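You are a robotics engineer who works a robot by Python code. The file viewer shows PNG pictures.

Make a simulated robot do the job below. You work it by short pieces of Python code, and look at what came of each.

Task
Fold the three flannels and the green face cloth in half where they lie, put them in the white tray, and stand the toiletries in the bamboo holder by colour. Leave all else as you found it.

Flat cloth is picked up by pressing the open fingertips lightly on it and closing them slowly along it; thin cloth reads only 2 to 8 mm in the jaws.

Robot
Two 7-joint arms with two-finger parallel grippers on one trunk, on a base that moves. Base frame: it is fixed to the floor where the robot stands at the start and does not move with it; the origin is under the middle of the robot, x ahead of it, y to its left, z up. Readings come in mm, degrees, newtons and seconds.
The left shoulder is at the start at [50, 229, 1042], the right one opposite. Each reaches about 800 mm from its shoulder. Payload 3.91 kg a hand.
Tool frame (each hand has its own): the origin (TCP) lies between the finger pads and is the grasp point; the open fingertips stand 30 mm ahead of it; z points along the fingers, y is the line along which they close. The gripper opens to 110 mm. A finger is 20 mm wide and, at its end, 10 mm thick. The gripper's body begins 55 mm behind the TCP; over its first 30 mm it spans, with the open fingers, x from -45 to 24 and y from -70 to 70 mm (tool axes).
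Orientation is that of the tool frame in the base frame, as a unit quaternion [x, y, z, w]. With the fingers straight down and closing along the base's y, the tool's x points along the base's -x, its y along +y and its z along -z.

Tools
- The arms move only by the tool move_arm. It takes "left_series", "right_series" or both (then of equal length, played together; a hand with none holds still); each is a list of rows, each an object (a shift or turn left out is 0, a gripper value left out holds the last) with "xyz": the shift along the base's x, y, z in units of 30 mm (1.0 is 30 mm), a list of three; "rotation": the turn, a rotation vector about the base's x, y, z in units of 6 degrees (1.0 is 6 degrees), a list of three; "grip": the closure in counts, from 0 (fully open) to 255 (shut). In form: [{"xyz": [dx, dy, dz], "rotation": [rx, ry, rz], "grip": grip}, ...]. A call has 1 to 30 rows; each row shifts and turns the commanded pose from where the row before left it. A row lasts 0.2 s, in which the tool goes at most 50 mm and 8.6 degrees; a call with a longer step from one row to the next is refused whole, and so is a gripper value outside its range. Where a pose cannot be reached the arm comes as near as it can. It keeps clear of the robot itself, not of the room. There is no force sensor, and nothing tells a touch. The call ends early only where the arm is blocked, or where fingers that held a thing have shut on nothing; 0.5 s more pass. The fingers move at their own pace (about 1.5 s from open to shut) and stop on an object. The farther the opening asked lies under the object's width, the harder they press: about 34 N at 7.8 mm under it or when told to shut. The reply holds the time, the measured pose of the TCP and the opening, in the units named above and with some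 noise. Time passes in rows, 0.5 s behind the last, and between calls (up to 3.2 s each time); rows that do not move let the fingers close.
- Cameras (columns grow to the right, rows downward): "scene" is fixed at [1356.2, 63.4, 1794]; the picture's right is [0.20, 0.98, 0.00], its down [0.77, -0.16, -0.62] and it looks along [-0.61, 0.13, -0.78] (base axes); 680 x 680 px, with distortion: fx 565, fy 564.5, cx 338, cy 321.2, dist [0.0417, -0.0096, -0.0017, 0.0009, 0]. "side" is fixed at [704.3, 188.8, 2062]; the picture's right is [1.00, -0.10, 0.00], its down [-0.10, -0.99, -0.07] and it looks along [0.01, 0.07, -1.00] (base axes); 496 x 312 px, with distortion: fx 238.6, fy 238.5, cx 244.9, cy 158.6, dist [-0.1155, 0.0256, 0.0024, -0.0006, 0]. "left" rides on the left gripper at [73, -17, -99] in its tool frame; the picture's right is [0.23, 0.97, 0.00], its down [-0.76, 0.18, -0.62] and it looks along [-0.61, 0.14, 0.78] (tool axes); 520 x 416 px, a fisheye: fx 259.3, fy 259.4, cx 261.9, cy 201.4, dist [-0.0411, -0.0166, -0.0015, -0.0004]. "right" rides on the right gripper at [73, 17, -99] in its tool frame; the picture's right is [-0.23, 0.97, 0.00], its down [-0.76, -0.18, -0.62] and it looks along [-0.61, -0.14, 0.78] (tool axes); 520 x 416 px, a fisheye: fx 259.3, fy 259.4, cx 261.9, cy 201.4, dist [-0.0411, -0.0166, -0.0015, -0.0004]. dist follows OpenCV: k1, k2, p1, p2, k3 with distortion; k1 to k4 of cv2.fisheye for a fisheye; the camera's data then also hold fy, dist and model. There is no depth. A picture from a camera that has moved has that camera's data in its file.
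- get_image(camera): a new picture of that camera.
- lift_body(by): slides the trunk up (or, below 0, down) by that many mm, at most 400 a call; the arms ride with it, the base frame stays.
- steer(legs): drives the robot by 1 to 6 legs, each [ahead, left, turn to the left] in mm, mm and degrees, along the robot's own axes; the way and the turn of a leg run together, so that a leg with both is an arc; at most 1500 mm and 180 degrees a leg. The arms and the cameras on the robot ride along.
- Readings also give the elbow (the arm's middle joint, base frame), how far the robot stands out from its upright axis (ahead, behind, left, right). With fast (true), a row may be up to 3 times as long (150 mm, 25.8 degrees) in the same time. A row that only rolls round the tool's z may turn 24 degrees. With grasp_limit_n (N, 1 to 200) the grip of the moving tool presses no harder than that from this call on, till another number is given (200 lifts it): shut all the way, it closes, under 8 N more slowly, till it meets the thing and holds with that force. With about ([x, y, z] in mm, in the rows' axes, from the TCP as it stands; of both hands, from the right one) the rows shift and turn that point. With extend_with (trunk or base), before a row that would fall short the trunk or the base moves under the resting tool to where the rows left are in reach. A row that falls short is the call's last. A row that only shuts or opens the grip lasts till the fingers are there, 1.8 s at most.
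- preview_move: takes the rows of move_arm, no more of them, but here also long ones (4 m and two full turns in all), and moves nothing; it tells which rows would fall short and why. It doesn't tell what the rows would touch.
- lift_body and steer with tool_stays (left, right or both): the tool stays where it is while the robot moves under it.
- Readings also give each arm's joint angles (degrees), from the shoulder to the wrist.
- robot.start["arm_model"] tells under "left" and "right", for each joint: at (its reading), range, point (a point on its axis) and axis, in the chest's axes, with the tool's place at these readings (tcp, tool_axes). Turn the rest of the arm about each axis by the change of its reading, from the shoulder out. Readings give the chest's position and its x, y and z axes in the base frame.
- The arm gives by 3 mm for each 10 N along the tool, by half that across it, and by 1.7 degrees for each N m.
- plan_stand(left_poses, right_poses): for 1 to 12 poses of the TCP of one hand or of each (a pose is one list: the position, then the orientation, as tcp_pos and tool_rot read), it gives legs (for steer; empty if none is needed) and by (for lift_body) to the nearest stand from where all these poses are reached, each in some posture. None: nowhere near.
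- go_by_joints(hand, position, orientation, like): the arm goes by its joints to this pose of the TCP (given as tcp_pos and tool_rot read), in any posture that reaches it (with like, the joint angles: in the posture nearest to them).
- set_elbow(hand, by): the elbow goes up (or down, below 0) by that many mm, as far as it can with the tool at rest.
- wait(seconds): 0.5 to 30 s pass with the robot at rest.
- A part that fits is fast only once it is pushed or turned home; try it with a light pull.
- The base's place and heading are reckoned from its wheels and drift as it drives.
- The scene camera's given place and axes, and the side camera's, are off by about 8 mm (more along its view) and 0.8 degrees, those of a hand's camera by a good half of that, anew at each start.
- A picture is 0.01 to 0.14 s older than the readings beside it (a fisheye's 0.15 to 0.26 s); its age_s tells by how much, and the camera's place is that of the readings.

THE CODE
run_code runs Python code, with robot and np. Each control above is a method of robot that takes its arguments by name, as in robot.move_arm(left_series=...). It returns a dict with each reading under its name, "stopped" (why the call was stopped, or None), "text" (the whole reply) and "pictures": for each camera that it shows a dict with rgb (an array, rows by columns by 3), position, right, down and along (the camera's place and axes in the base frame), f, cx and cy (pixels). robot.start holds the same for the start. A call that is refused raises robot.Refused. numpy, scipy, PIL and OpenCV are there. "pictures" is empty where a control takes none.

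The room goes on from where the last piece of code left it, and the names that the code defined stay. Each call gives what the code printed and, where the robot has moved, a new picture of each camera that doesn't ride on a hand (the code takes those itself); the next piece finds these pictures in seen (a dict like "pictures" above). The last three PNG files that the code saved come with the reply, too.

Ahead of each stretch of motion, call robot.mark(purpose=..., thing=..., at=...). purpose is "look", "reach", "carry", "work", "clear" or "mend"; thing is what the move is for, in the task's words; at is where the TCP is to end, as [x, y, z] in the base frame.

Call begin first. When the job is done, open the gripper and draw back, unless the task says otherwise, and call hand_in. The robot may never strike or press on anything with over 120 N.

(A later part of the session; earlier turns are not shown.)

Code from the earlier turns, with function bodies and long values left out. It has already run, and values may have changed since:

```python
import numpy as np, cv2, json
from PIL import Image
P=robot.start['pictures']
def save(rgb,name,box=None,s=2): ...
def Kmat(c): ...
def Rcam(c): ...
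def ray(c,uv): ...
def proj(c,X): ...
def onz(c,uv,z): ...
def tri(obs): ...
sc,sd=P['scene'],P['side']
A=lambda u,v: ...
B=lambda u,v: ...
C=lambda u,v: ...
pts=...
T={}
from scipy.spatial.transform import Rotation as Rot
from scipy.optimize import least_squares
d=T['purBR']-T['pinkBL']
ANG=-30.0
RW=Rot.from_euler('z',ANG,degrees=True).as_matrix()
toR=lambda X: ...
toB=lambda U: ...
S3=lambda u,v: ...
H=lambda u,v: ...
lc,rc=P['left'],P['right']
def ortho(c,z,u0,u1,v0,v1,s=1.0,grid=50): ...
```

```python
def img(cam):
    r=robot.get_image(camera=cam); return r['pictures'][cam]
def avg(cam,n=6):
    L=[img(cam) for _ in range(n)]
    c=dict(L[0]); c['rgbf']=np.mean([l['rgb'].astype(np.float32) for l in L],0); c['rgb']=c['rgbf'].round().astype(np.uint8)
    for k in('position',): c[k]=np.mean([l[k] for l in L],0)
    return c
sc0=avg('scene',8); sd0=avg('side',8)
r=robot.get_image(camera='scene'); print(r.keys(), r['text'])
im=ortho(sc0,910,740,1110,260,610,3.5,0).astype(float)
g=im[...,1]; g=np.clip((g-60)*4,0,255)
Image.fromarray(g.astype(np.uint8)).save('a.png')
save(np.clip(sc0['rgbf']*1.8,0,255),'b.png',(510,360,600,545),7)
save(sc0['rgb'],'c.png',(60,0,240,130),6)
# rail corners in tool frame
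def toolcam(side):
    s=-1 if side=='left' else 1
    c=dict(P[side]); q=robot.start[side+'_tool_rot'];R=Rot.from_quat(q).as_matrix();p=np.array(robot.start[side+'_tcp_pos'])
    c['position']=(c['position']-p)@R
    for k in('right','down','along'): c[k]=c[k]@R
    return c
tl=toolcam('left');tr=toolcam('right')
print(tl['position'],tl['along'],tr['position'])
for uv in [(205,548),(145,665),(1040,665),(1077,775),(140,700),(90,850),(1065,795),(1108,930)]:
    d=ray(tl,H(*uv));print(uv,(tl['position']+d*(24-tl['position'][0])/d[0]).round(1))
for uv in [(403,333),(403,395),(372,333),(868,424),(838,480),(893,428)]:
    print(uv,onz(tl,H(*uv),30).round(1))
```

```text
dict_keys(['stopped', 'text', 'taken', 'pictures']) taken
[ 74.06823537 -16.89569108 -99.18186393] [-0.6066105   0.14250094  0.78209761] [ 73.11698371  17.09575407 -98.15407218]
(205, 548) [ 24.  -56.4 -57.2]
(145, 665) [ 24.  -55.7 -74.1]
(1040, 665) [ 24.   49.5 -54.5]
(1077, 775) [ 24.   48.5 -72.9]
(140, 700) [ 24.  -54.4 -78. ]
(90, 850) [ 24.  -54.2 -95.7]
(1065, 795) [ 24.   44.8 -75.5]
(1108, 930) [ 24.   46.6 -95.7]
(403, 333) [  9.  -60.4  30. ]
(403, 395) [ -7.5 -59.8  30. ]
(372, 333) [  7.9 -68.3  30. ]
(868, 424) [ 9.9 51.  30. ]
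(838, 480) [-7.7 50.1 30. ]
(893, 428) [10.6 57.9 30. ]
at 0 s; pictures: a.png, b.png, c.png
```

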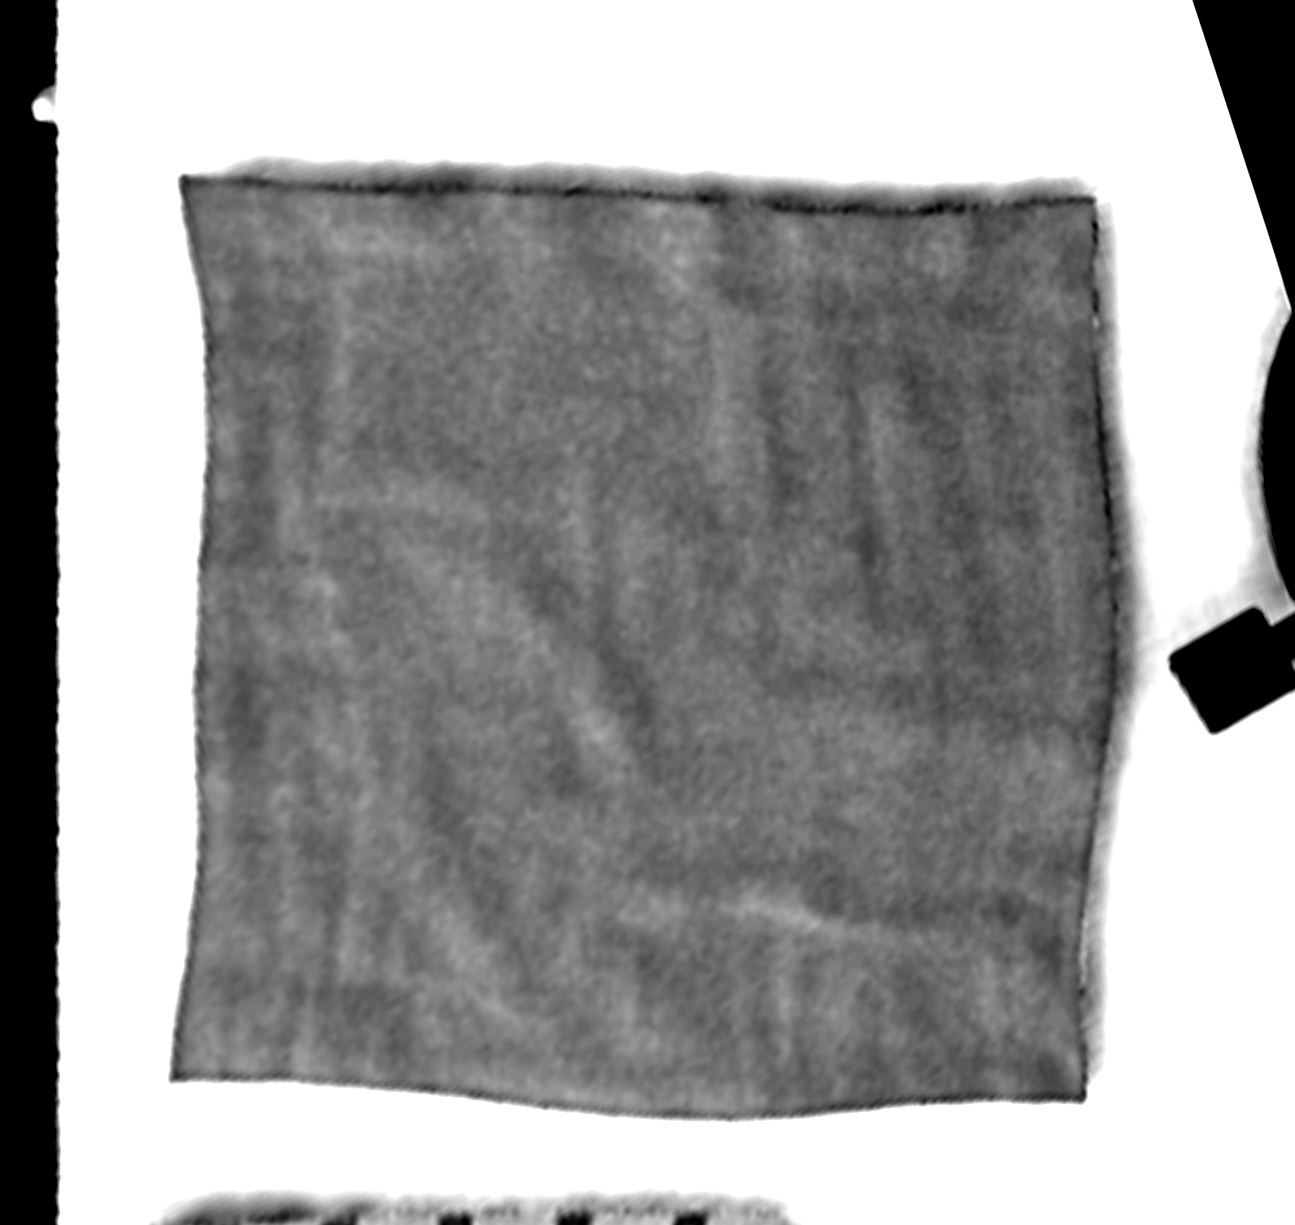

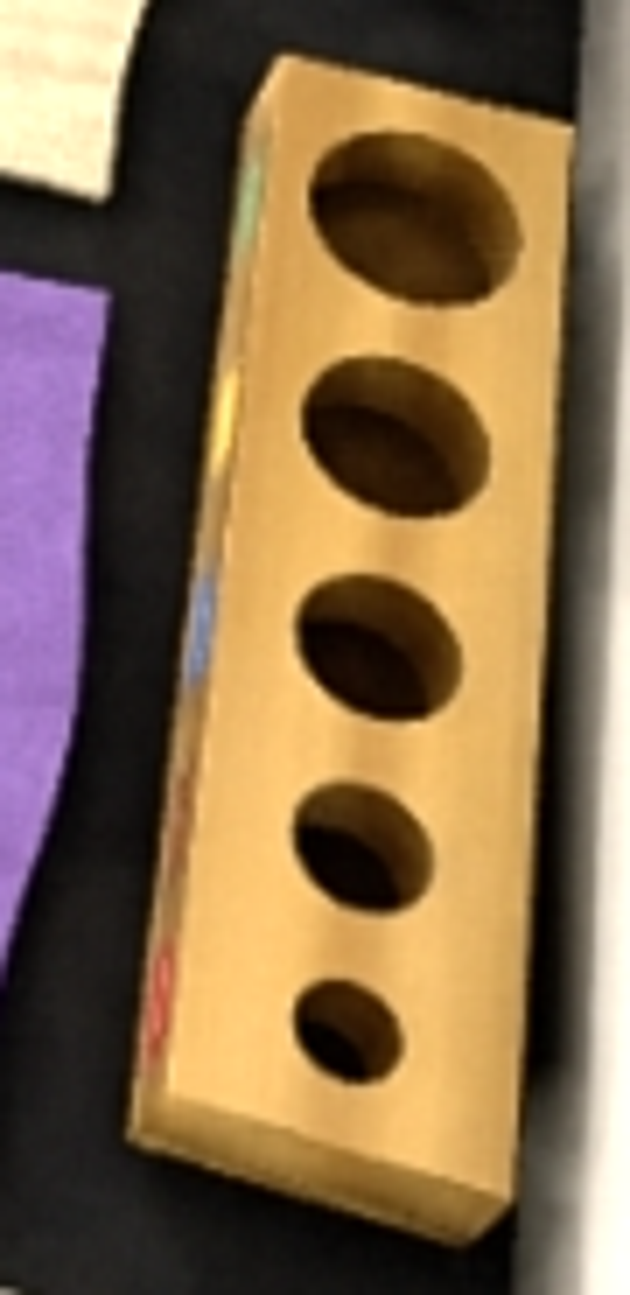

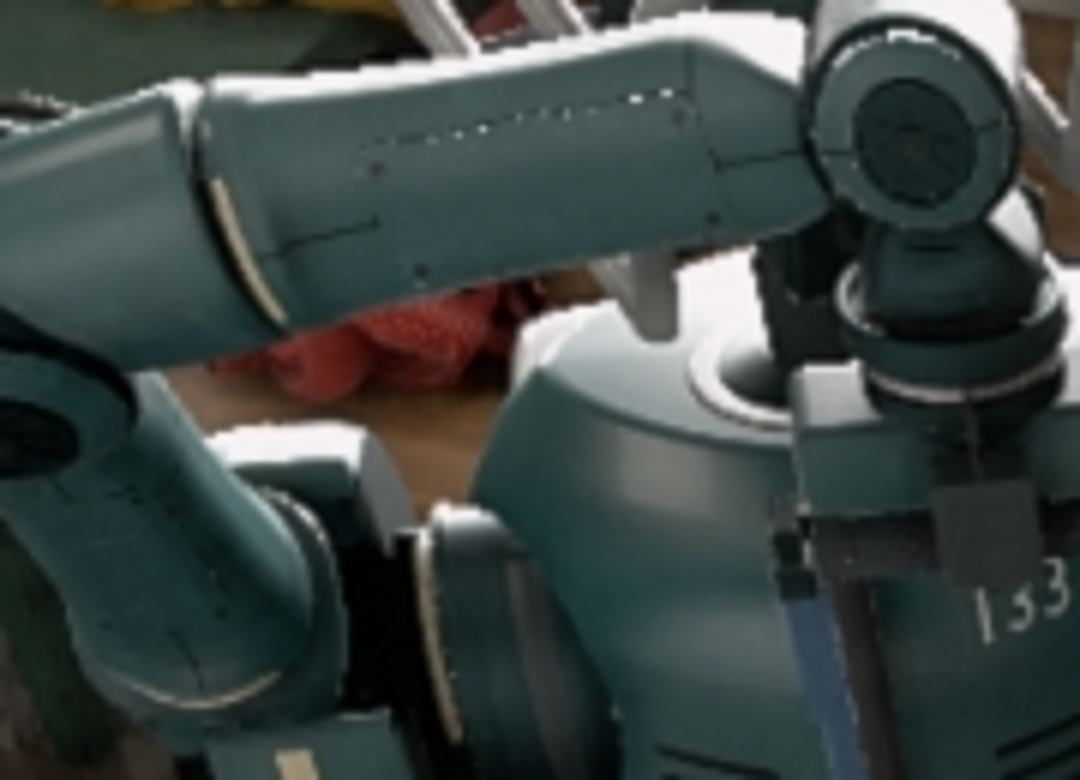

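```python
AM=robot.start['arm_model']
def fk(side,q):
    m=AM[side];R=np.eye(3);t=np.zeros(3);pts=[]
    for i in range(7):
        a=np.array(m['axis'][i]);a=a/np.linalg.norm(a);p=np.array(m['point'][i])
        pts.append(R@p+t)
        Ri=Rot.from_rotvec(a*np.radians(q[i]-m['at'][i])).as_matrix()
        t=t+R@(p-Ri@p);R=R@Ri
    return R@np.array(m['tcp'])+t,R@np.array(m['tool_axes']).T,np.array(pts)
def ik(side,p,R,q0,elbow=None):
    rg=np.array(AM[side]['range']);mid=rg.mean(1);half=(rg[:,1]-rg[:,0])/2
    def f(q):
        P_,R_,pts=fk(side,q)
        return np.r_[P_-p,Rot.from_matrix(R_@R.T).as_rotvec()*300,((q-mid)/half)**5*2,(q-q0)*0.002]
    s=least_squares(f,np.clip(q0,rg[:,0]+1,rg[:,1]-1),bounds=(rg[:,0],rg[:,1]),max_nfev=60)
    e=f(s.x);return s.x,np.linalg.norm(e[:6]),np.min(np.minimum(s.x-rg[:,0],rg[:,1]-s.x)),fk(side,s.x)[2][3]
R0=np.diag([-1.,1,-1])
def Rtool(yaw,tilt=0,roll=0):
    # yaw: heading of the hand in the room frame (90 = facing the wall); tilt: fingers point forward; returns room-frame matrix
    return Rot.from_euler('z',yaw,degrees=True).as_matrix()@Rot.from_euler('x',roll,degrees=True).as_matrix()@Rot.from_euler('y',-tilt,degrees=True).as_matrix()@R0
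def tcp_from_tip(tip,R): return np.array(tip,float)-30*R[:,2]
def chk(side,stand,zc,tip,R,q0=None):
    Rs=Rot.from_euler('z',stand[2],degrees=True).as_matrix()
    p=Rs.T@(tcp_from_tip(tip,R)-np.array([stand[0],stand[1],zc]))
    if q0 is None: q0=np.array([40,60,-30,90,80,-70,0.]) if side=='left' else np.array([40,60,30,90,-80,-70,0.])
    return ik(side,p,Rs.T@R,q0)
print(Rtool(0,20)[:,2])
for zc in(1042,1140,1220):
  for v0 in (290,):
    for side,du in(('left',-85),('right',85)):
        q=np.array(AM[side]['at'])
        for tip,tilt in(((62+du,888,950),5),((62+du,888,852),5),((62+du,770,970),20),((62+du,650,870),35)):
            q,e,m,el=chk(side,(62,v0,90),zc,tip,Rtool(90,tilt),q)
            print(zc,side,tip,tilt,q.round(0),round(e,1),round(m),el.round(0))
```

```text
[ 0.34202014  0.         -0.93969262]
1042 left (-23, 888, 950) 5 [-66. 147.  76.  85. 105. -79.  50.] 91.0 0 [299. 382. 106.]
1042 left (-23, 888, 852) 5 [-66. 147.  63.  91. 106. -65.  52.] 97.5 0 [300. 383. 101.]
1042 left (-23, 770, 970) 20 [-66. 147.  86. 107.  93. -86.  74.] 12.8 0 [298. 381. 109.]
1042 left (-23, 650, 870) 35 [-66. 147.  72. 144.  65. -82. 114.] 15.4 0 [299. 382. 104.]
1042 right (147, 888, 950) 5 [ 110.   11. -104.   54.  -72.   90. -139.] 0.0 25 [ 342. -268.  100.]
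1042 right (147, 888, 852) 5 [  98.   14. -100.   60.  -83.   84. -135.] 0.0 31 [ 353. -283.   40.]
1042 right (147, 770, 970) 20 [ 120.   29. -102.  104.  -83.   82. -107.] 0.0 33 [ 293. -364.  138.]
1042 right (147, 650, 870) 35 [ 116.   27. -110.  143. -114.   82.  -62.] 0.1 1 [ 308. -355.  119.]
1140 left (-23, 888, 950) 5 [-66. 147.  63.  91. 106. -65.  52.] 97.5 0 [300. 383. 101.]
1140 left (-23, 888, 852) 5 [-66. 147.  51.  95. 104. -50.  53.] 124.4 0 [300. 385.  98.]
1140 left (-23, 770, 970) 20 [-66. 147.  70. 113.  86. -70.  80.] 18.4 0 [300. 382. 103.]
1140 left (-23, 650, 870) 35 [-66. 147.  50. 144.  45. -68. 121.] 50.9 0 [300. 385.  97.]
1140 right (147, 888, 950) 5 [  98.   14. -100.   60.  -82.   84. -135.] 0.0 31 [ 353. -283.   41.]
1140 right (147, 888, 852) 5 [  86.   13.  -97.   58.  -92.   78. -134.] 0.0 36 [ 355. -281.  -23.]
1140 right (147, 770, 970) 20 [ 106.   31. -101.  110.  -98.   78. -100.] 0.0 34 [ 317. -371.   71.]
1140 right (147, 650, 870) 35 [  97.   25. -119.  139. -137.   86.  -57.] 0.0 5 [ 338. -343.   24.]
1220 left (-23, 888, 950) 5 [-66. 147.  53.  95. 105. -53.  53.] 118.0 0 [300. 385.  98.]
1220 left (-23, 888, 852) 5 [-66. 147.  42.  99. 102. -40.  55.] 160.1 0 [300. 387.  95.]
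1220 left (-23, 770, 970) 20 [-66. 147.  56. 116.  78. -57.  85.] 41.0 0 [300. 384.  99.]
1220 left (-23, 650, 870) 35 [-66. 147.  36. 141.  32. -57. 127.] 93.3 0 [300. 388.  93.]
1220 right (147, 888, 950) 5 [  89.   14.  -98.   59.  -91.   79. -134.] 0.0 36 [ 356. -283.  -11.]
1220 right (147, 888, 852) 5 [  77.   10.  -96.   51.  -98.   72. -137.] 0.0 33 [ 350. -264.  -71.]
1220 right (147, 770, 970) 20 [  93.   31. -102.  109. -111.   76.  -97.] 0.0 35 [ 326. -370.   11.]
1220 right (147, 650, 870) 35 [  84.   23. -125.  131. -152.   85.  -56.] 0.0 12 [ 338. -337.  -43.]
at 0 s; pictures: none, as the robot has not moved
```

```python
rng=np.random.default_rng(0)
for side,du in(('left',-85),('right',85)):
    rg=np.array(AM[side]['range']);seen_=[]
    for t in range(25):
        q=rng.uniform(rg[:,0]*.8,rg[:,1]*.8)
        q,e,m,el=chk(side,(62,290,90),1160,(62+du,888,900),Rtool(90,5),q)
        if e>1 or any(np.abs(q-s).max()<20 for s in seen_): continue
        seen_.append(q);out=[q.round(0),round(m),el.round(0)]
        for tip,tilt in(((62+du,770,970),18),((62+du,650,870),30)):
            q,e,m,el=chk(side,(62,290,90),1160,tip,Rtool(90,tilt),q);out+=[q.round(0),round(e),round(m),el.round(0)]
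        print(side,*out)
qq=lambda R:Rot.from_matrix(RW@R).as_quat()
print(robot.plan_stand(left_poses=[list(toB((-23,888,882)))+list(qq(Rtool(90,0))),list(toB((-23,650,900)))+list(qq(Rtool(90,30)))],right_poses=[list(toB((147,888,882)))+list(qq(Rtool(90,0))),list(toB((147,650,900)))+list(qq(Rtool(90,30)))]))
```

```text
left [ 89.  14. -97.  59.  89. -80.  46.] 35 [356. 284.  -8.] [ 102.   31. -100.  108.   81.  -79.   79.] 0 36 [322. 370.  53.] [  85.   30. -110.  136.   43.  -89.  112.] 0 8 [326. 367. -30.]
left [  68.    8.  -53.   59.   50. -101.   38.] 14 [ 341.  258. -104.] [ 101.   31. -100.  108.   80.  -79.   79.] 0 36 [322. 370.  51.] [  85.   30. -110.  136.   43.  -89.  112.] 0 8 [326. 367. -30.]
left [  89.   14.  -98.   59.  -90.   80. -134.] 35 [356. 283.  -6.] [ 103.   30. -101.  108.  -99.   78. -101.] 0 36 [321. 369.  57.] [  92.   28. -116.  136. -135.   84.  -63.] 0 8 [333. 357.  -1.]
left [ 78.  13. -75.  59.  70. -91.  44.] 24 [351. 280. -59.] [ 102.   31. -100.  108.   80.  -79.   79.] 0 36 [322. 370.  52.] [  85.   30. -110.  136.   43.  -89.  112.] 0 8 [326. 367. -30.]
right [ 88.  14. -95.  59.  87. -81.  46.] 34 [ 355. -284.  -12.] [ 102.   31. -100.  108.   81.  -79.   79.] 0 36 [ 322. -370.   53.] [  85.   30. -110.  136.   43.  -89.  112.] 0 8 [ 327. -367.  -30.]
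right [ 73.  11. -63.  59.  60. -96.  42.] 19 [ 346. -271.  -84.] [ 101.   31. -100.  108.   80.  -79.   79.] 0 36 [ 322. -370.   52.] [  85.   30. -110.  136.   43.  -89.  112.] 0 8 [ 327. -367.  -30.]
right [  90.   14.  -98.   59.  -90.   79. -134.] 36 [ 356. -283.   -5.] [ 103.   30. -101.  108.  -99.   78. -101.] 0 36 [ 321. -369.   57.] [  91.   28. -116.  136. -136.   84.  -63.] 0 8 [ 333. -357.   -1.]
right [  59.   -3.  -26.   59.   20. -109.   26.] 6 [ 323. -204. -146.] [100.  31. -98. 108.  80. -80.  79.] 0 35 [ 323. -371.   46.] [  85.   30. -110.  136.   43.  -89.  112.] 0 8 [ 326. -367.  -30.]
{'stopped': None, 'text': 'legs: [[225.0, 225.0, 0.0], [0.0, 0.0, 60.0]]\nby: 0.0', 'legs': [[225.0, 225.0, 0.0], [0.0, 0.0, 60.0]], 'by': 0.0, 'pictures': {}}
at 0 s; pictures: scene, side
```

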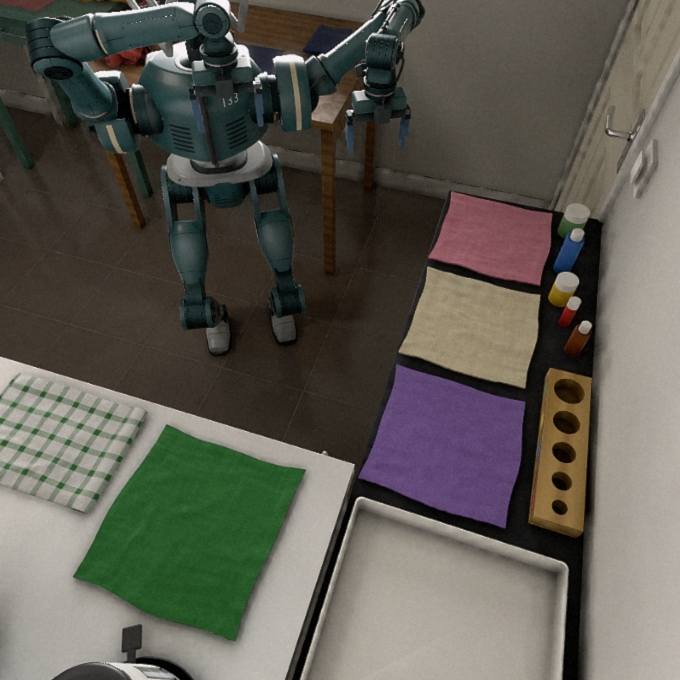

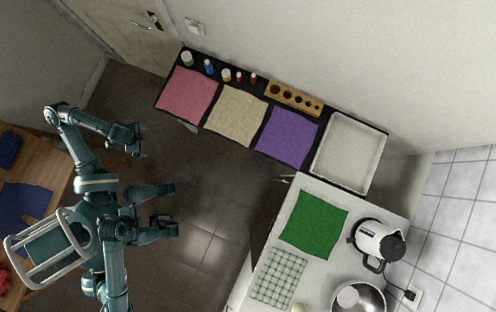

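```python
ST={k:v for k,v in robot.start.items()}
LOG=[]
def upd(r,show=True):
    for k,v in r.items():
        if k not in('pictures',): ST[k]=v
    LOG.append({k:v for k,v in r.items() if k!='pictures'})
    if r.get('stopped'): print('STOPPED',r['stopped'])
    if show: status()
    return r
def pose(side):
    return toR(ST[side+'_tcp_pos']),RW.T@Rot.from_quat(ST[side+'_tool_rot']).as_matrix()
def tip(side):
    p,R=pose(side);return p+30*R[:,2]
def stand():
    c=toR(ST['chest position']);x=toR(ST['chest axes'][0]);return np.array([c[0],c[1],np.degrees(np.arctan2(x[1],x[0])),c[2]])
def status():
    print('t',ST['time_s'],'stand',stand().round(1),'out',ST.get('stands out'))
    for s in('left','right'):
        p,R=pose(s);e=Rot.from_matrix(R@R0.T).as_euler('ZXY',degrees=True)
        print(' ',s,'tip',tip(s).round(1),'yaw/roll/tilt',np.round([e[0],e[1],-e[2]],1),'w',ST[s+'_gripper_width'],'q',np.round(ST[s+'_joint angles']).astype(int).tolist(),'el',toR(ST[s+'_elbow']).round(0))
def leg_to(frm,to):
    th=np.radians(to[2]-frm[2]);h=np.radians(frm[2])
    d=np.array([[np.cos(h),np.sin(h)],[-np.sin(h),np.cos(h)]])@(np.array(to[:2])-np.array(frm[:2]))
    if abs(th)>1e-4:
        V=np.array([[np.sin(th),-(1-np.cos(th))],[1-np.cos(th),np.sin(th)]])/th;d=np.linalg.solve(V,d)
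    return [float(d[0]),float(d[1]),float(np.degrees(th))]
status()
L=leg_to(stand(),(62,295,90));print(L)
robot.mark(purpose='reach',thing='pink flannel',at=toB((-23,888,882)).tolist())
r=upd(robot.steer(legs=[L]));print(r['text'])
r=upd(robot.lift_body(by=100))
```

```text
t 0.0 stand [-1.0000e-01 -0.0000e+00  3.0000e+01  1.0418e+03] out [330.0, 300.0, 570.0, 300.0]
  left tip [  47.8  459.4 1026.7] yaw/roll/tilt [29.5  0.1  0.1] w 110.0 q [25, 122, 0, 121, 129, -97, 26] el [-247.  427. 1197.]
  right tip [ 217.   188.3 1125.2] yaw/roll/tilt [30.   0.1  0.5] w 110.0 q [142, 5, -89, 86, -39, 98, -96] el [ 327.  -86. 1287.]
[300.08922027985335, 98.18149863267763, 59.99999999999999]
t 3.1 stand [  68.6  296.3   88.4 1041.9] out [330.0, 300.0, 570.0, 300.0]
  left tip [-298.2  577.1 1026.7] yaw/roll/tilt [88.   0.1  0.1] w 110.0 q [25, 122, 0, 121, 129, -97, 26] el [-425.  309. 1197.]
  right tip [  21.5  579.4 1124.9] yaw/roll/tilt [88.4  0.1  0.5] w 110.0 q [142, 5, -89, 86, -39, 98, -96] el [ 313.  529. 1287.]
time_s: 3.1
left_tcp_pos: [30.3, 648.8, 1056.7]
left_tool_rot: [-0.485, 0.875, 0.001, 0.0]
left_gripper_width: 110.0
left_joint angles: [25.1, 121.5, 0.5, 121.3, 129.2, -97.0, 26.3]
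left_elbow: [-213.0, 480.1, 1197.0]
right_tcp_pos: [308.3, 490.8, 1154.9]
right_tool_rot: [-0.488, 0.873, 0.003, 0.003]
right_gripper_width: 110.0
right_joint angles: [142.2, 5.4, -89.3, 85.7, -38.6, 97.9, -95.5]
right_elbow: [536.0, 301.9, 1286.9]
trunk travel left (down, up): [-262.0, 241.0]
robot x, y, heading: [204.5, 222.2, 58.2]
stands out: [330.0, 300.0, 570.0, 300.0]
chest position: [207.5, 222.3, 1041.9]
chest axes: [[0.5234, 0.8521, 0.0002], [-0.8521, 0.5234, 0.0001], [0.0, -0.0003, 1.0]]
t 4.8 stand [  68.1  296.7   88.5 1141.7] out [330.0, 300.0, 570.0, 300.0]
  left tip [-298.7  577.5 1126.4] yaw/roll/tilt [88.   0.1  0.1] w 110.0 q [25, 121, 0, 121, 129, -97, 26] el [-425.  309. 1297.]
  right tip [  21.5  580.3 1224.2] yaw/roll/tilt [88.4  0.1  0.5] w 110.0 q [142, 5, -89, 86, -39, 98, -95] el [ 313.  530. 1387.]
at 5 s; pictures: scene, side
```

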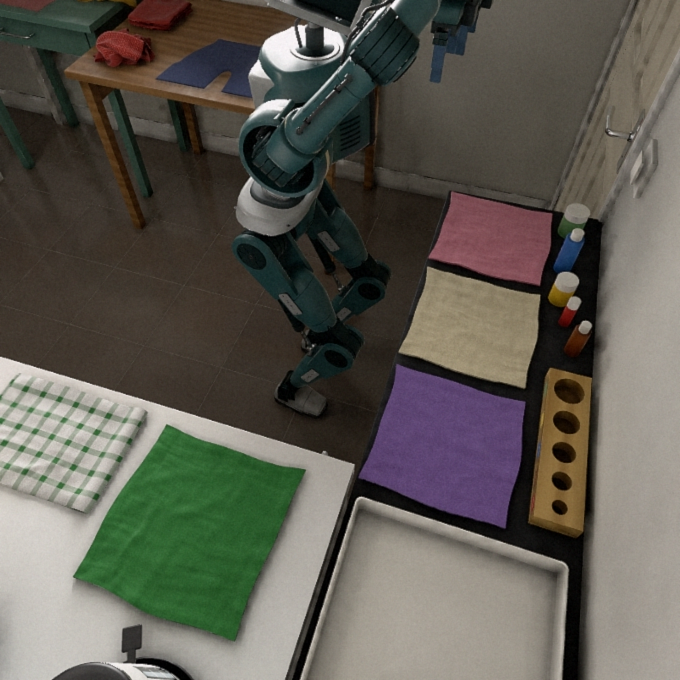

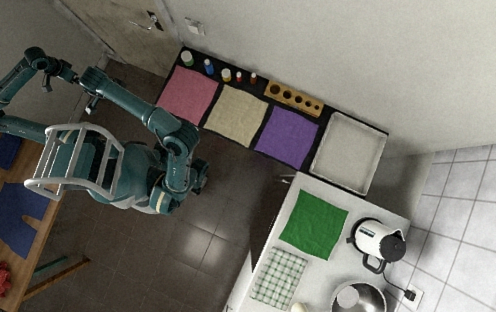

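```python
from scipy.spatial.transform import Slerp
from scipy.interpolate import PchipInterpolator, CubicSpline
np.set_printoptions(suppress=True,linewidth=170)
SIDES=('left','right')
CMD={};GR={'left':0,'right':0}
def sync(sides=SIDES):
    for s in sides:
        p,R=pose(s);CMD[s]=(p+30*R[:,2],R)
def cnt(w): return float(np.clip(round(255*(1-w/110)),0,255))
def ease(n,kind='both'):
    t=np.arange(n+1)/n
    if kind=='none' or n<3: return t[1:]
    tm=(t[1:]+t[:-1])/2;v=np.ones(n);a=min(0.35,2.5/n)
    if kind in('both','in'): v=np.minimum(v,0.25+0.75*tm/a)
    if kind in('both','out'): v=np.minimum(v,0.25+0.75*(1-tm)/a)
    return np.cumsum(v)/v.sum()
def path(side,wps,n,kind='both',start=None,knots=None):
    # wps: list of (tip,R,width or None); smooth path through them, n rows
    p0,R_0=start if start is not None else CMD[side]
    ps=np.array([p0]+[np.array(w[0],float) for w in wps]);Rs=Rot.from_matrix(np.array([R_0]+[w[1] for w in wps]))
    if knots is None:
        d=np.maximum(np.maximum(np.linalg.norm(np.diff(ps,axis=0),axis=1),(Rs[1:]*Rs[:-1].inv()).magnitude()*330),1e-3)
        k=np.r_[0,np.cumsum(d)]/d.sum()
    else: k=np.r_[0,knots]
    k[-1]=1
    t=np.clip(ease(n,kind),0,1)
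    pp=PchipInterpolator(k,ps)(t) if len(ps)>2 else ps[0]+t[:,None]*(ps[1]-ps[0])
    RR=Slerp(k,Rs)(t).as_matrix()
    out=[]
    for i in range(n):
        j=min(np.searchsorted(k,t[i]-1e-9)-1,len(wps)-1);w=wps[max(j,0)][2] if len(wps[max(j,0)])>2 else None
        out.append((pp[i],RR[i],w))
    return out
def rows(side,seq):
    t0,R_=CMD[side];p=t0-30*R_[:,2];out=[]
    for e in seq:
        t,R=e[0],e[1];w=e[2] if len(e)>2 else None
        q=np.array(t,float)-30*R[:,2]
        row={'xyz':(toB(q-p)/30).tolist(),'rotation':(toB(np.degrees(Rot.from_matrix(R@R_.T).as_rotvec()))/6).tolist()}
        if w is not None: row['grip']=cnt(w)
        out.append(row);p,R_=q,R
    return out
def prev(**seqs):
    a={s+'_series':rows(s,q) for s,q in seqs.items()}
    for k,v in a.items(): print(k,len(v),'max step',round(max(np.linalg.norm(x['xyz']) for x in v)*30,1),round(max(np.linalg.norm(x['rotation']) for x in v)*6,1))
    r=robot.preview_move(**a);print(r['text']);return r
def go(left=None,right=None,show=True,**kw):
    seqs={s:q for s,q in(('left',left),('right',right)) if q is not None}
    a={s+'_series':rows(s,q) for s,q in seqs.items()}
    r=upd(robot.move_arm(**a,**kw),show)
    for s,q in seqs.items():
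        CMD[s]=(np.array(q[-1][0],float),q[-1][1])
        e=tip(s)-CMD[s][0]
        if show: print('  ',s,'meas-cmd',e.round(1),np.degrees(Rot.from_matrix(pose(s)[1]@CMD[s][1].T).as_rotvec()).round(1))
    if r.get('stopped'): print(r['text'])
    return r
PICS=[]
def hp(side,n=2):
    c=avg(side,n);c['side']=side;c['tool']=pose(side);c['stand']=stand();c['w']=ST[side+'_gripper_width'];PICS.append(c);return c
sync()
cl,cr=hp('left'),hp('right')
save(cl['rgb'],'a.png',None,2.5);save(cr['rgb'],'b.png',None,2.5)
Rg=Rtool(90,10)
pl=path('left',[((-29,885,950),Rg,50)],14);pr=path('right',[((158,885,950),Rg,50)],14)
r=prev(left=pl,right=pr)
```

```text
left_series 14 max step 36.2 0.8
right_series 14 max step 35.2 0.8
left hand would fall short: row 11, 12, 13, 14 (row 11: joint 1, 2 at its end (1 is at the shoulder); short by 4.0 mm and 0.0 degrees; another posture of the arm reaches the last pose; with extend_with the robot looks for a place from which the rows are in reach)
at 5 s; pictures: scene, side, a.png, b.png
```

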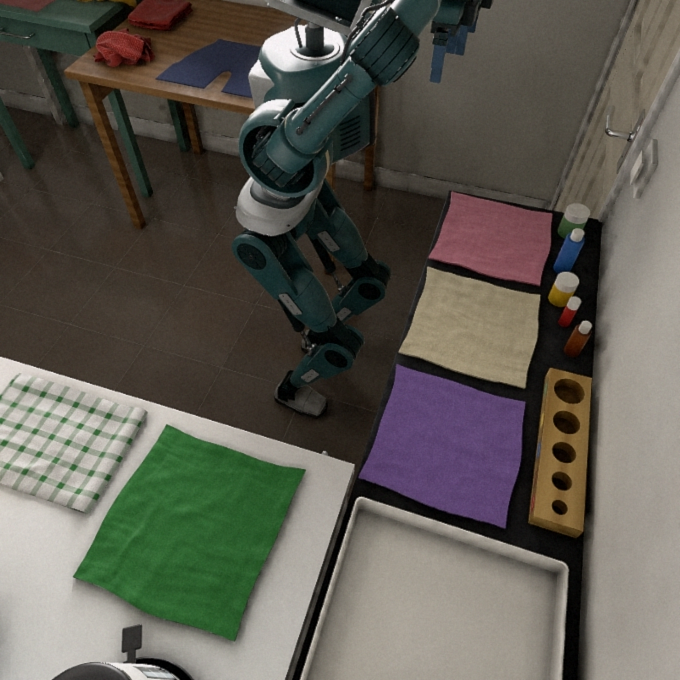

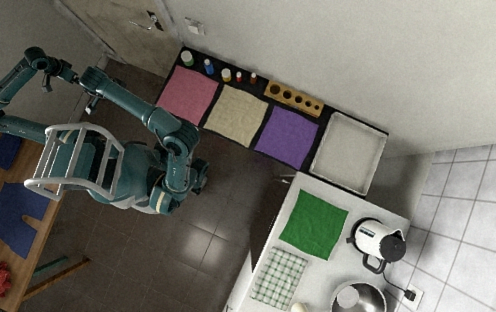

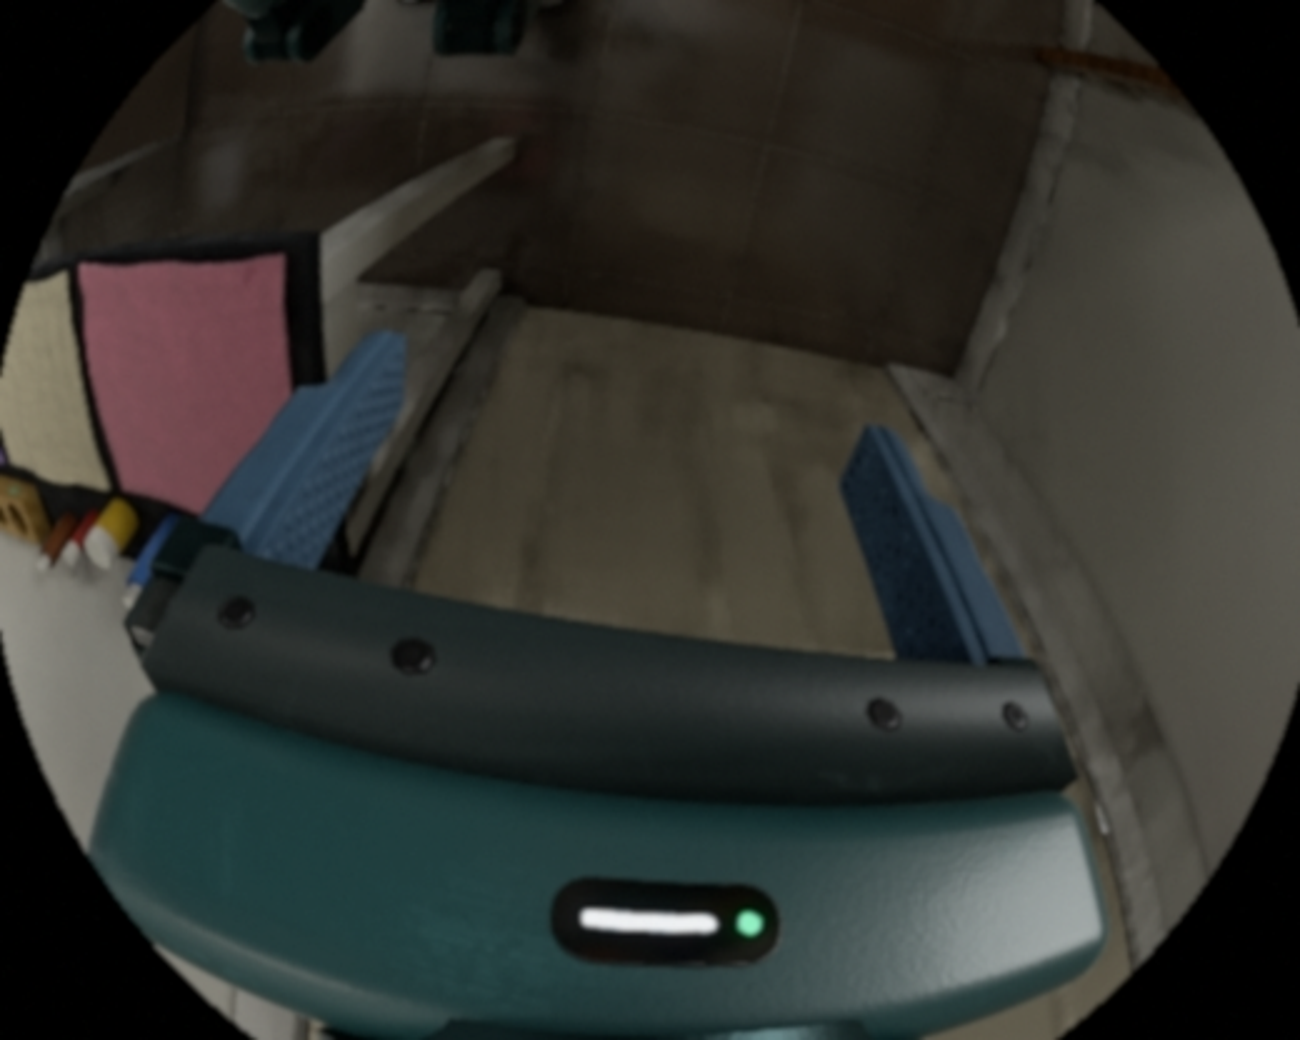

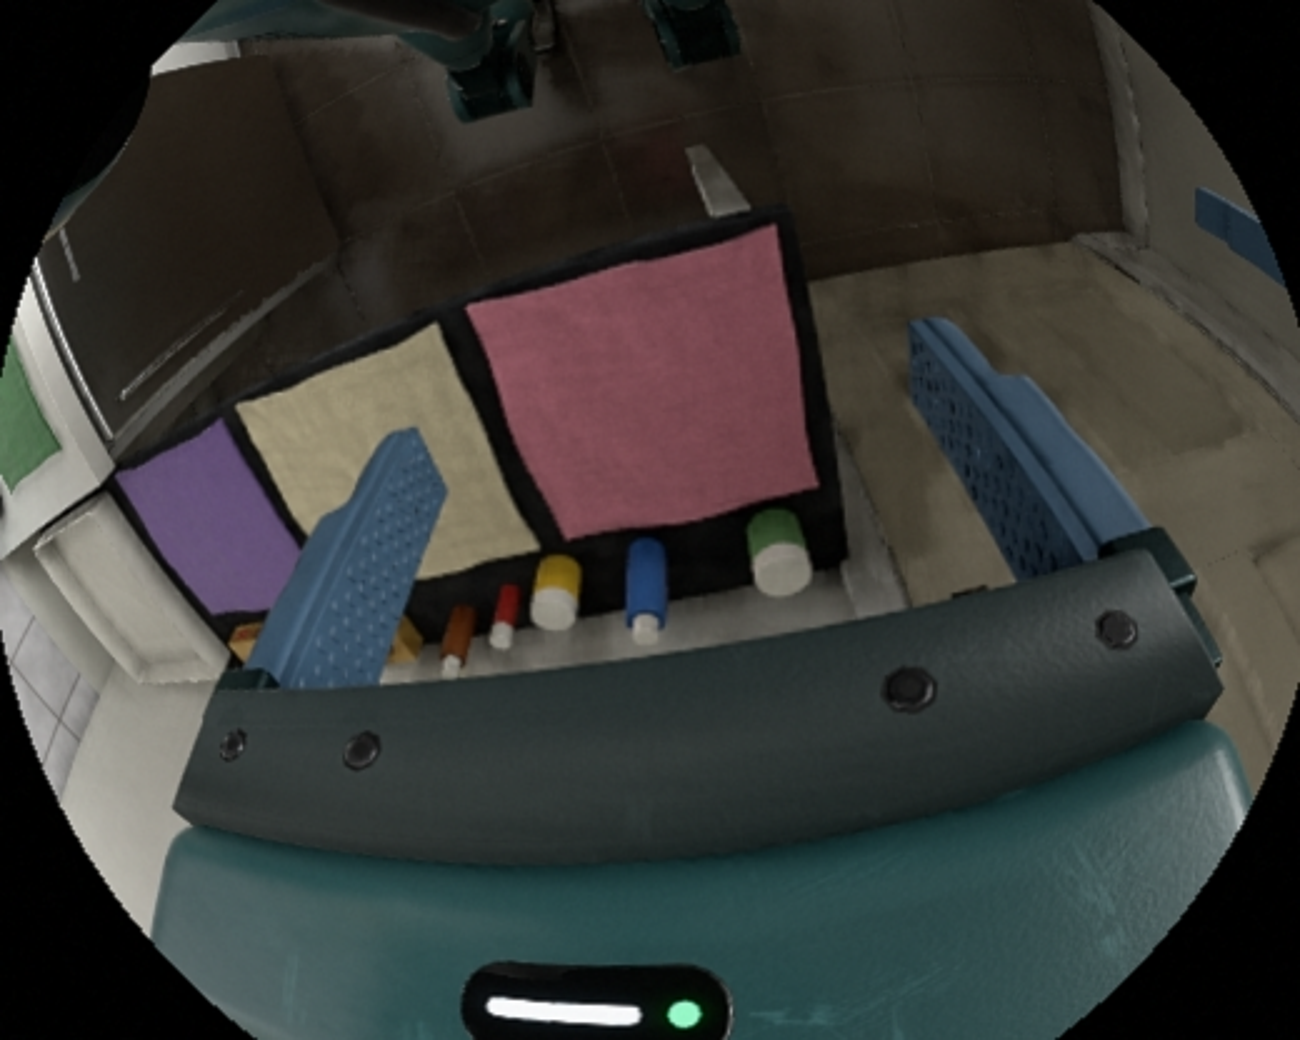

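```python
def chestR(): 
    s=stand();return np.array([s[0],s[1],s[3]]),Rot.from_euler('z',s[2],degrees=True).as_matrix()
def sweep(side,q0,q1):
    o,Rs=chestR()
    for t in np.linspace(0,1,9):
        p,R,pts=fk(side,q0+(q1-q0)*t);print(round(t,2),(o+Rs@(p+30*R[:,2])).round(0),(Rs@R[:,2]).round(2),'el',(o+Rs@pts[3]).round(0),'wr',(o+Rs@pts[5]).round(0))
s=stand()
q1,e,m,el=chk('left',s[:3],s[3],(-130,760,1040),Rtool(90,5),np.array([95,35,-95,90,85,-80,60.]));print(q1.round(0),e,m)
sweep('left',np.array(ST['left_joint angles']),q1)
for uv in[(777,224),(467,304),(818,487),(565,538)]: print(toR(onz(cr,H(*uv),853)).round(1))
for uv in[(284,254),(78,264)]: print(toR(onz(cl,H(*uv),853)).round(1))
```

```text
[ 119.   47. -106.  104.  106.  -88.   56.] 0.0034398176589214772 26.501213775076565
0.0 [-299.  577. 1126.] [-0.  0. -1.] el [-425.  309. 1296.] wr [-299.  577. 1346.]
0.12 [-309.  592. 1102.] [ 0.17  0.05 -0.98] el [-450.  309. 1243.] wr [-346.  580. 1319.]
0.25 [-302.  614. 1077.] [ 0.3   0.07 -0.95] el [-464.  328. 1195.] wr [-369.  598. 1286.]
0.38 [-278.  642. 1055.] [ 0.4   0.06 -0.91] el [-470.  363. 1158.] wr [-366.  628. 1256.]
0.5 [-241.  671. 1040.] [ 0.44  0.03 -0.9 ] el [-465.  409. 1139.] wr [-339.  664. 1237.]
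0.62 [-201.  697. 1032.] [ 0.42 -0.   -0.91] el [-451.  459. 1139.] wr [-293.  697. 1231.]
0.75 [-163.  718. 1029.] [ 0.34 -0.02 -0.94] el [-430.  504. 1159.] wr [-237.  722. 1236.]
0.88 [-138.  738. 1031.] [ 0.19  0.01 -0.98] el [-402.  539. 1196.] wr [-180.  736. 1247.]
1.0 [-130.  760. 1040.] [ 0.    0.09 -1.  ] el [-368.  558. 1245.] wr [-130.  741. 1259.]
[-59.9 648.1 853. ]
[202.  648.6 853. ]
[-58.3 917.  853. ]
[206.1 917.4 853. ]
[-43.2 646.  853. ]
[222.3 646.5 853. ]
at 5 s; pictures: none, as the robot has not moved
```

```python
Rm=Rtool(90,5)
like=[100,35,-98,100,90,-82,60]
r=upd(robot.go_by_joints(hand='left',position=toB(tcp_from_tip((-130,760,1050),Rm)).tolist(),orientation=qq(Rm).tolist(),like=like))
sync()
cl=hp('left')
pl=path('left',[((-29,880,965),Rg,50)],12);pr=path('right',[((165,880,965),Rg,50)],12)
r=prev(left=pl,right=pr)
save(cl['rgb'],'a.png',None,2.5)
```

```text
t 8.2 stand [  68.   296.6   88.5 1141.3] out [500.0, 300.0, 510.0, 300.0]
  left tip [-129.8  760.4 1050.2] yaw/roll/tilt [90.  -0.1  5.2] w 110.0 q [108, 48, -90, 104, 101, -97, 58] el [-370.  569. 1212.]
  right tip [  21.2  580.  1225. ] yaw/roll/tilt [88.4  0.1  0.5] w 110.0 q [142, 5, -89, 86, -38, 98, -96] el [ 313.  530. 1387.]
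left_series 12 max step 17.3 0.5
right_series 12 max step 41.1 0.9
every row is in reach
at 8 s; pictures: scene, side, a.png
```

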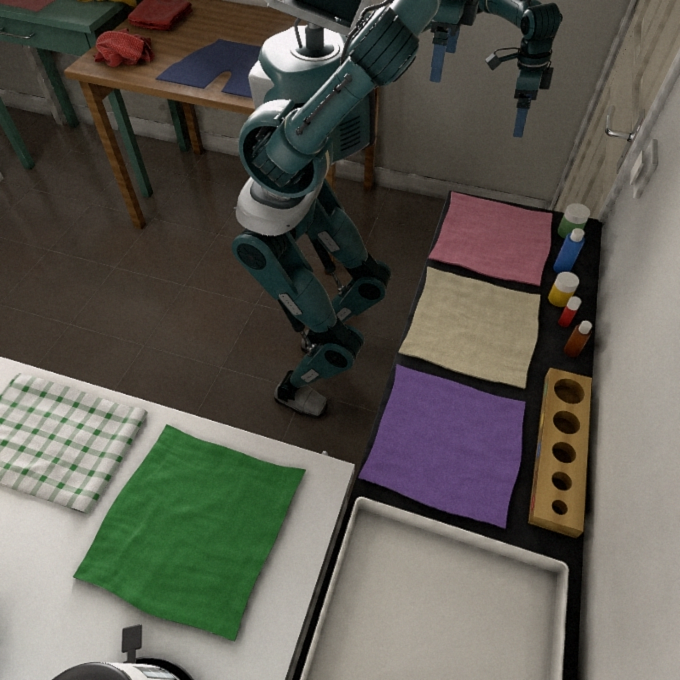

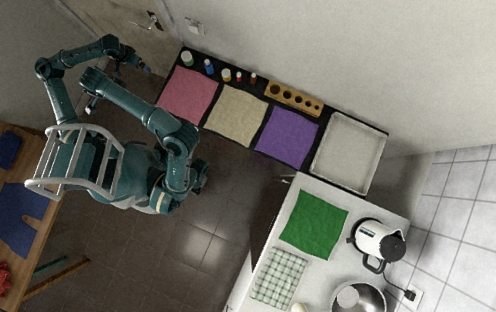

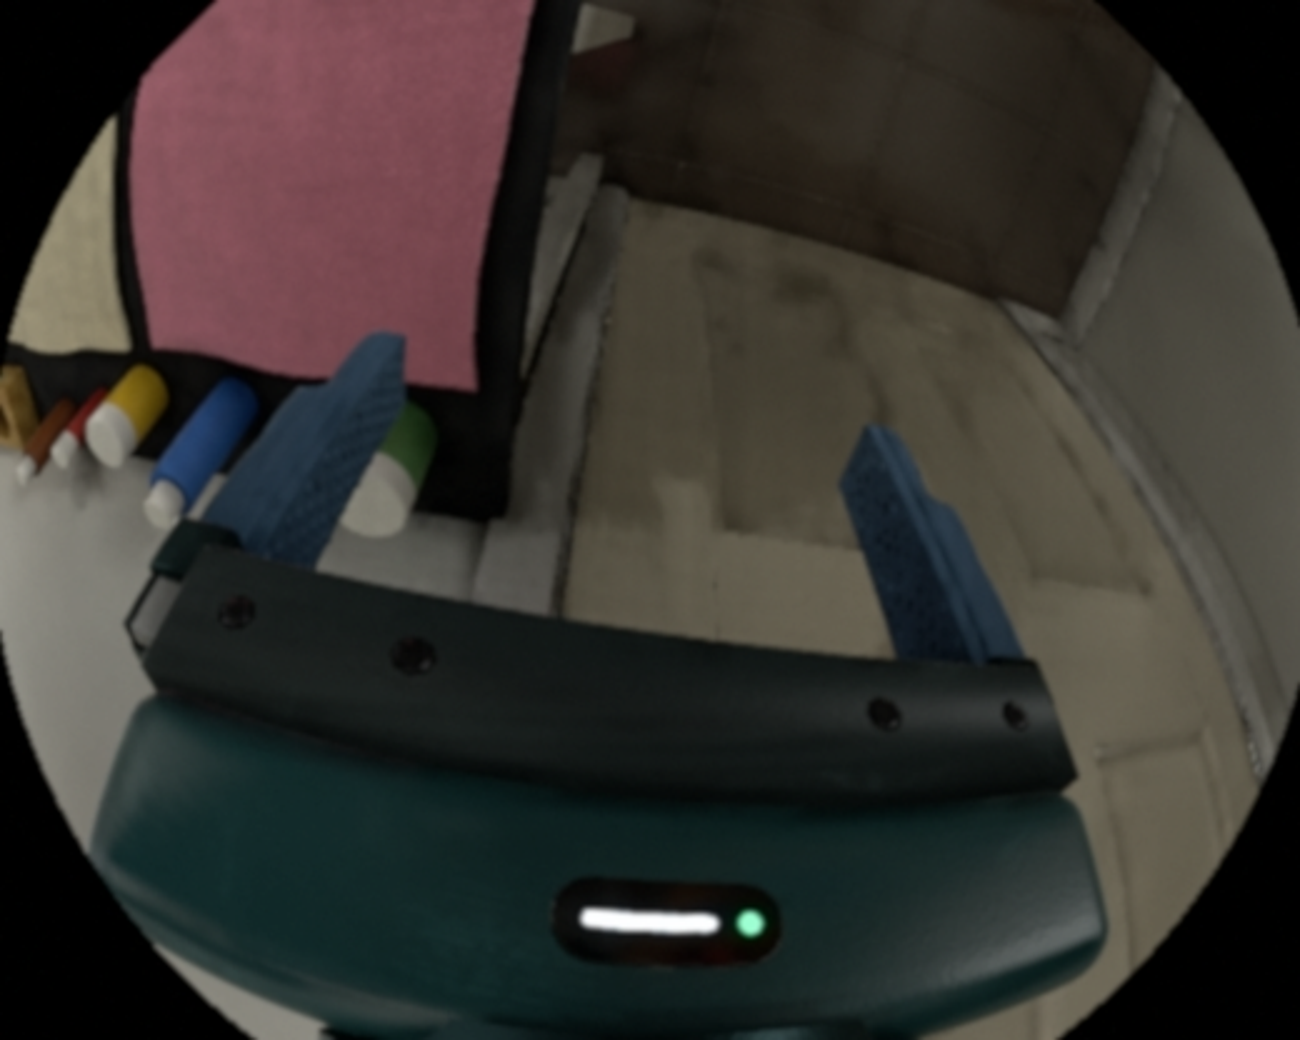

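```python
pl=path('left',[((-29,872,955),Rg,50)],12);pr=path('right',[((165,872,955),Rg,50)],12)
r=go(left=pl,right=pr)
cl,cr=hp('left'),hp('right')
save(cl['rgb'],'a.png',None,2.5);save(cr['rgb'],'b.png',None,2.5)
```

```text
t 11.2 stand [  68.1  296.5   88.5 1141.3] out [610.0, 300.0, 400.0, 370.0]
  left tip [-29.4 872.  954.1] yaw/roll/tilt [90.2  0.4  9.6] w 49.6 q [96, 24, -95, 78, 88, -84, 55] el [-261.  645. 1172.]
  right tip [165.7 871.4 955.2] yaw/roll/tilt [90.  -0.2 10.1] w 49.9 q [108, 17, -114, 74, -76, 71, -128] el [ 378.  628. 1228.]
   left meas-cmd [-0.4 -0.  -0.9] [-0.4  0.4  0.2]
   right meas-cmd [ 0.7 -0.6  0.2] [ 0.1 -0.2 -0. ]
at 11 s; pictures: scene, side, a.png, b.png
```

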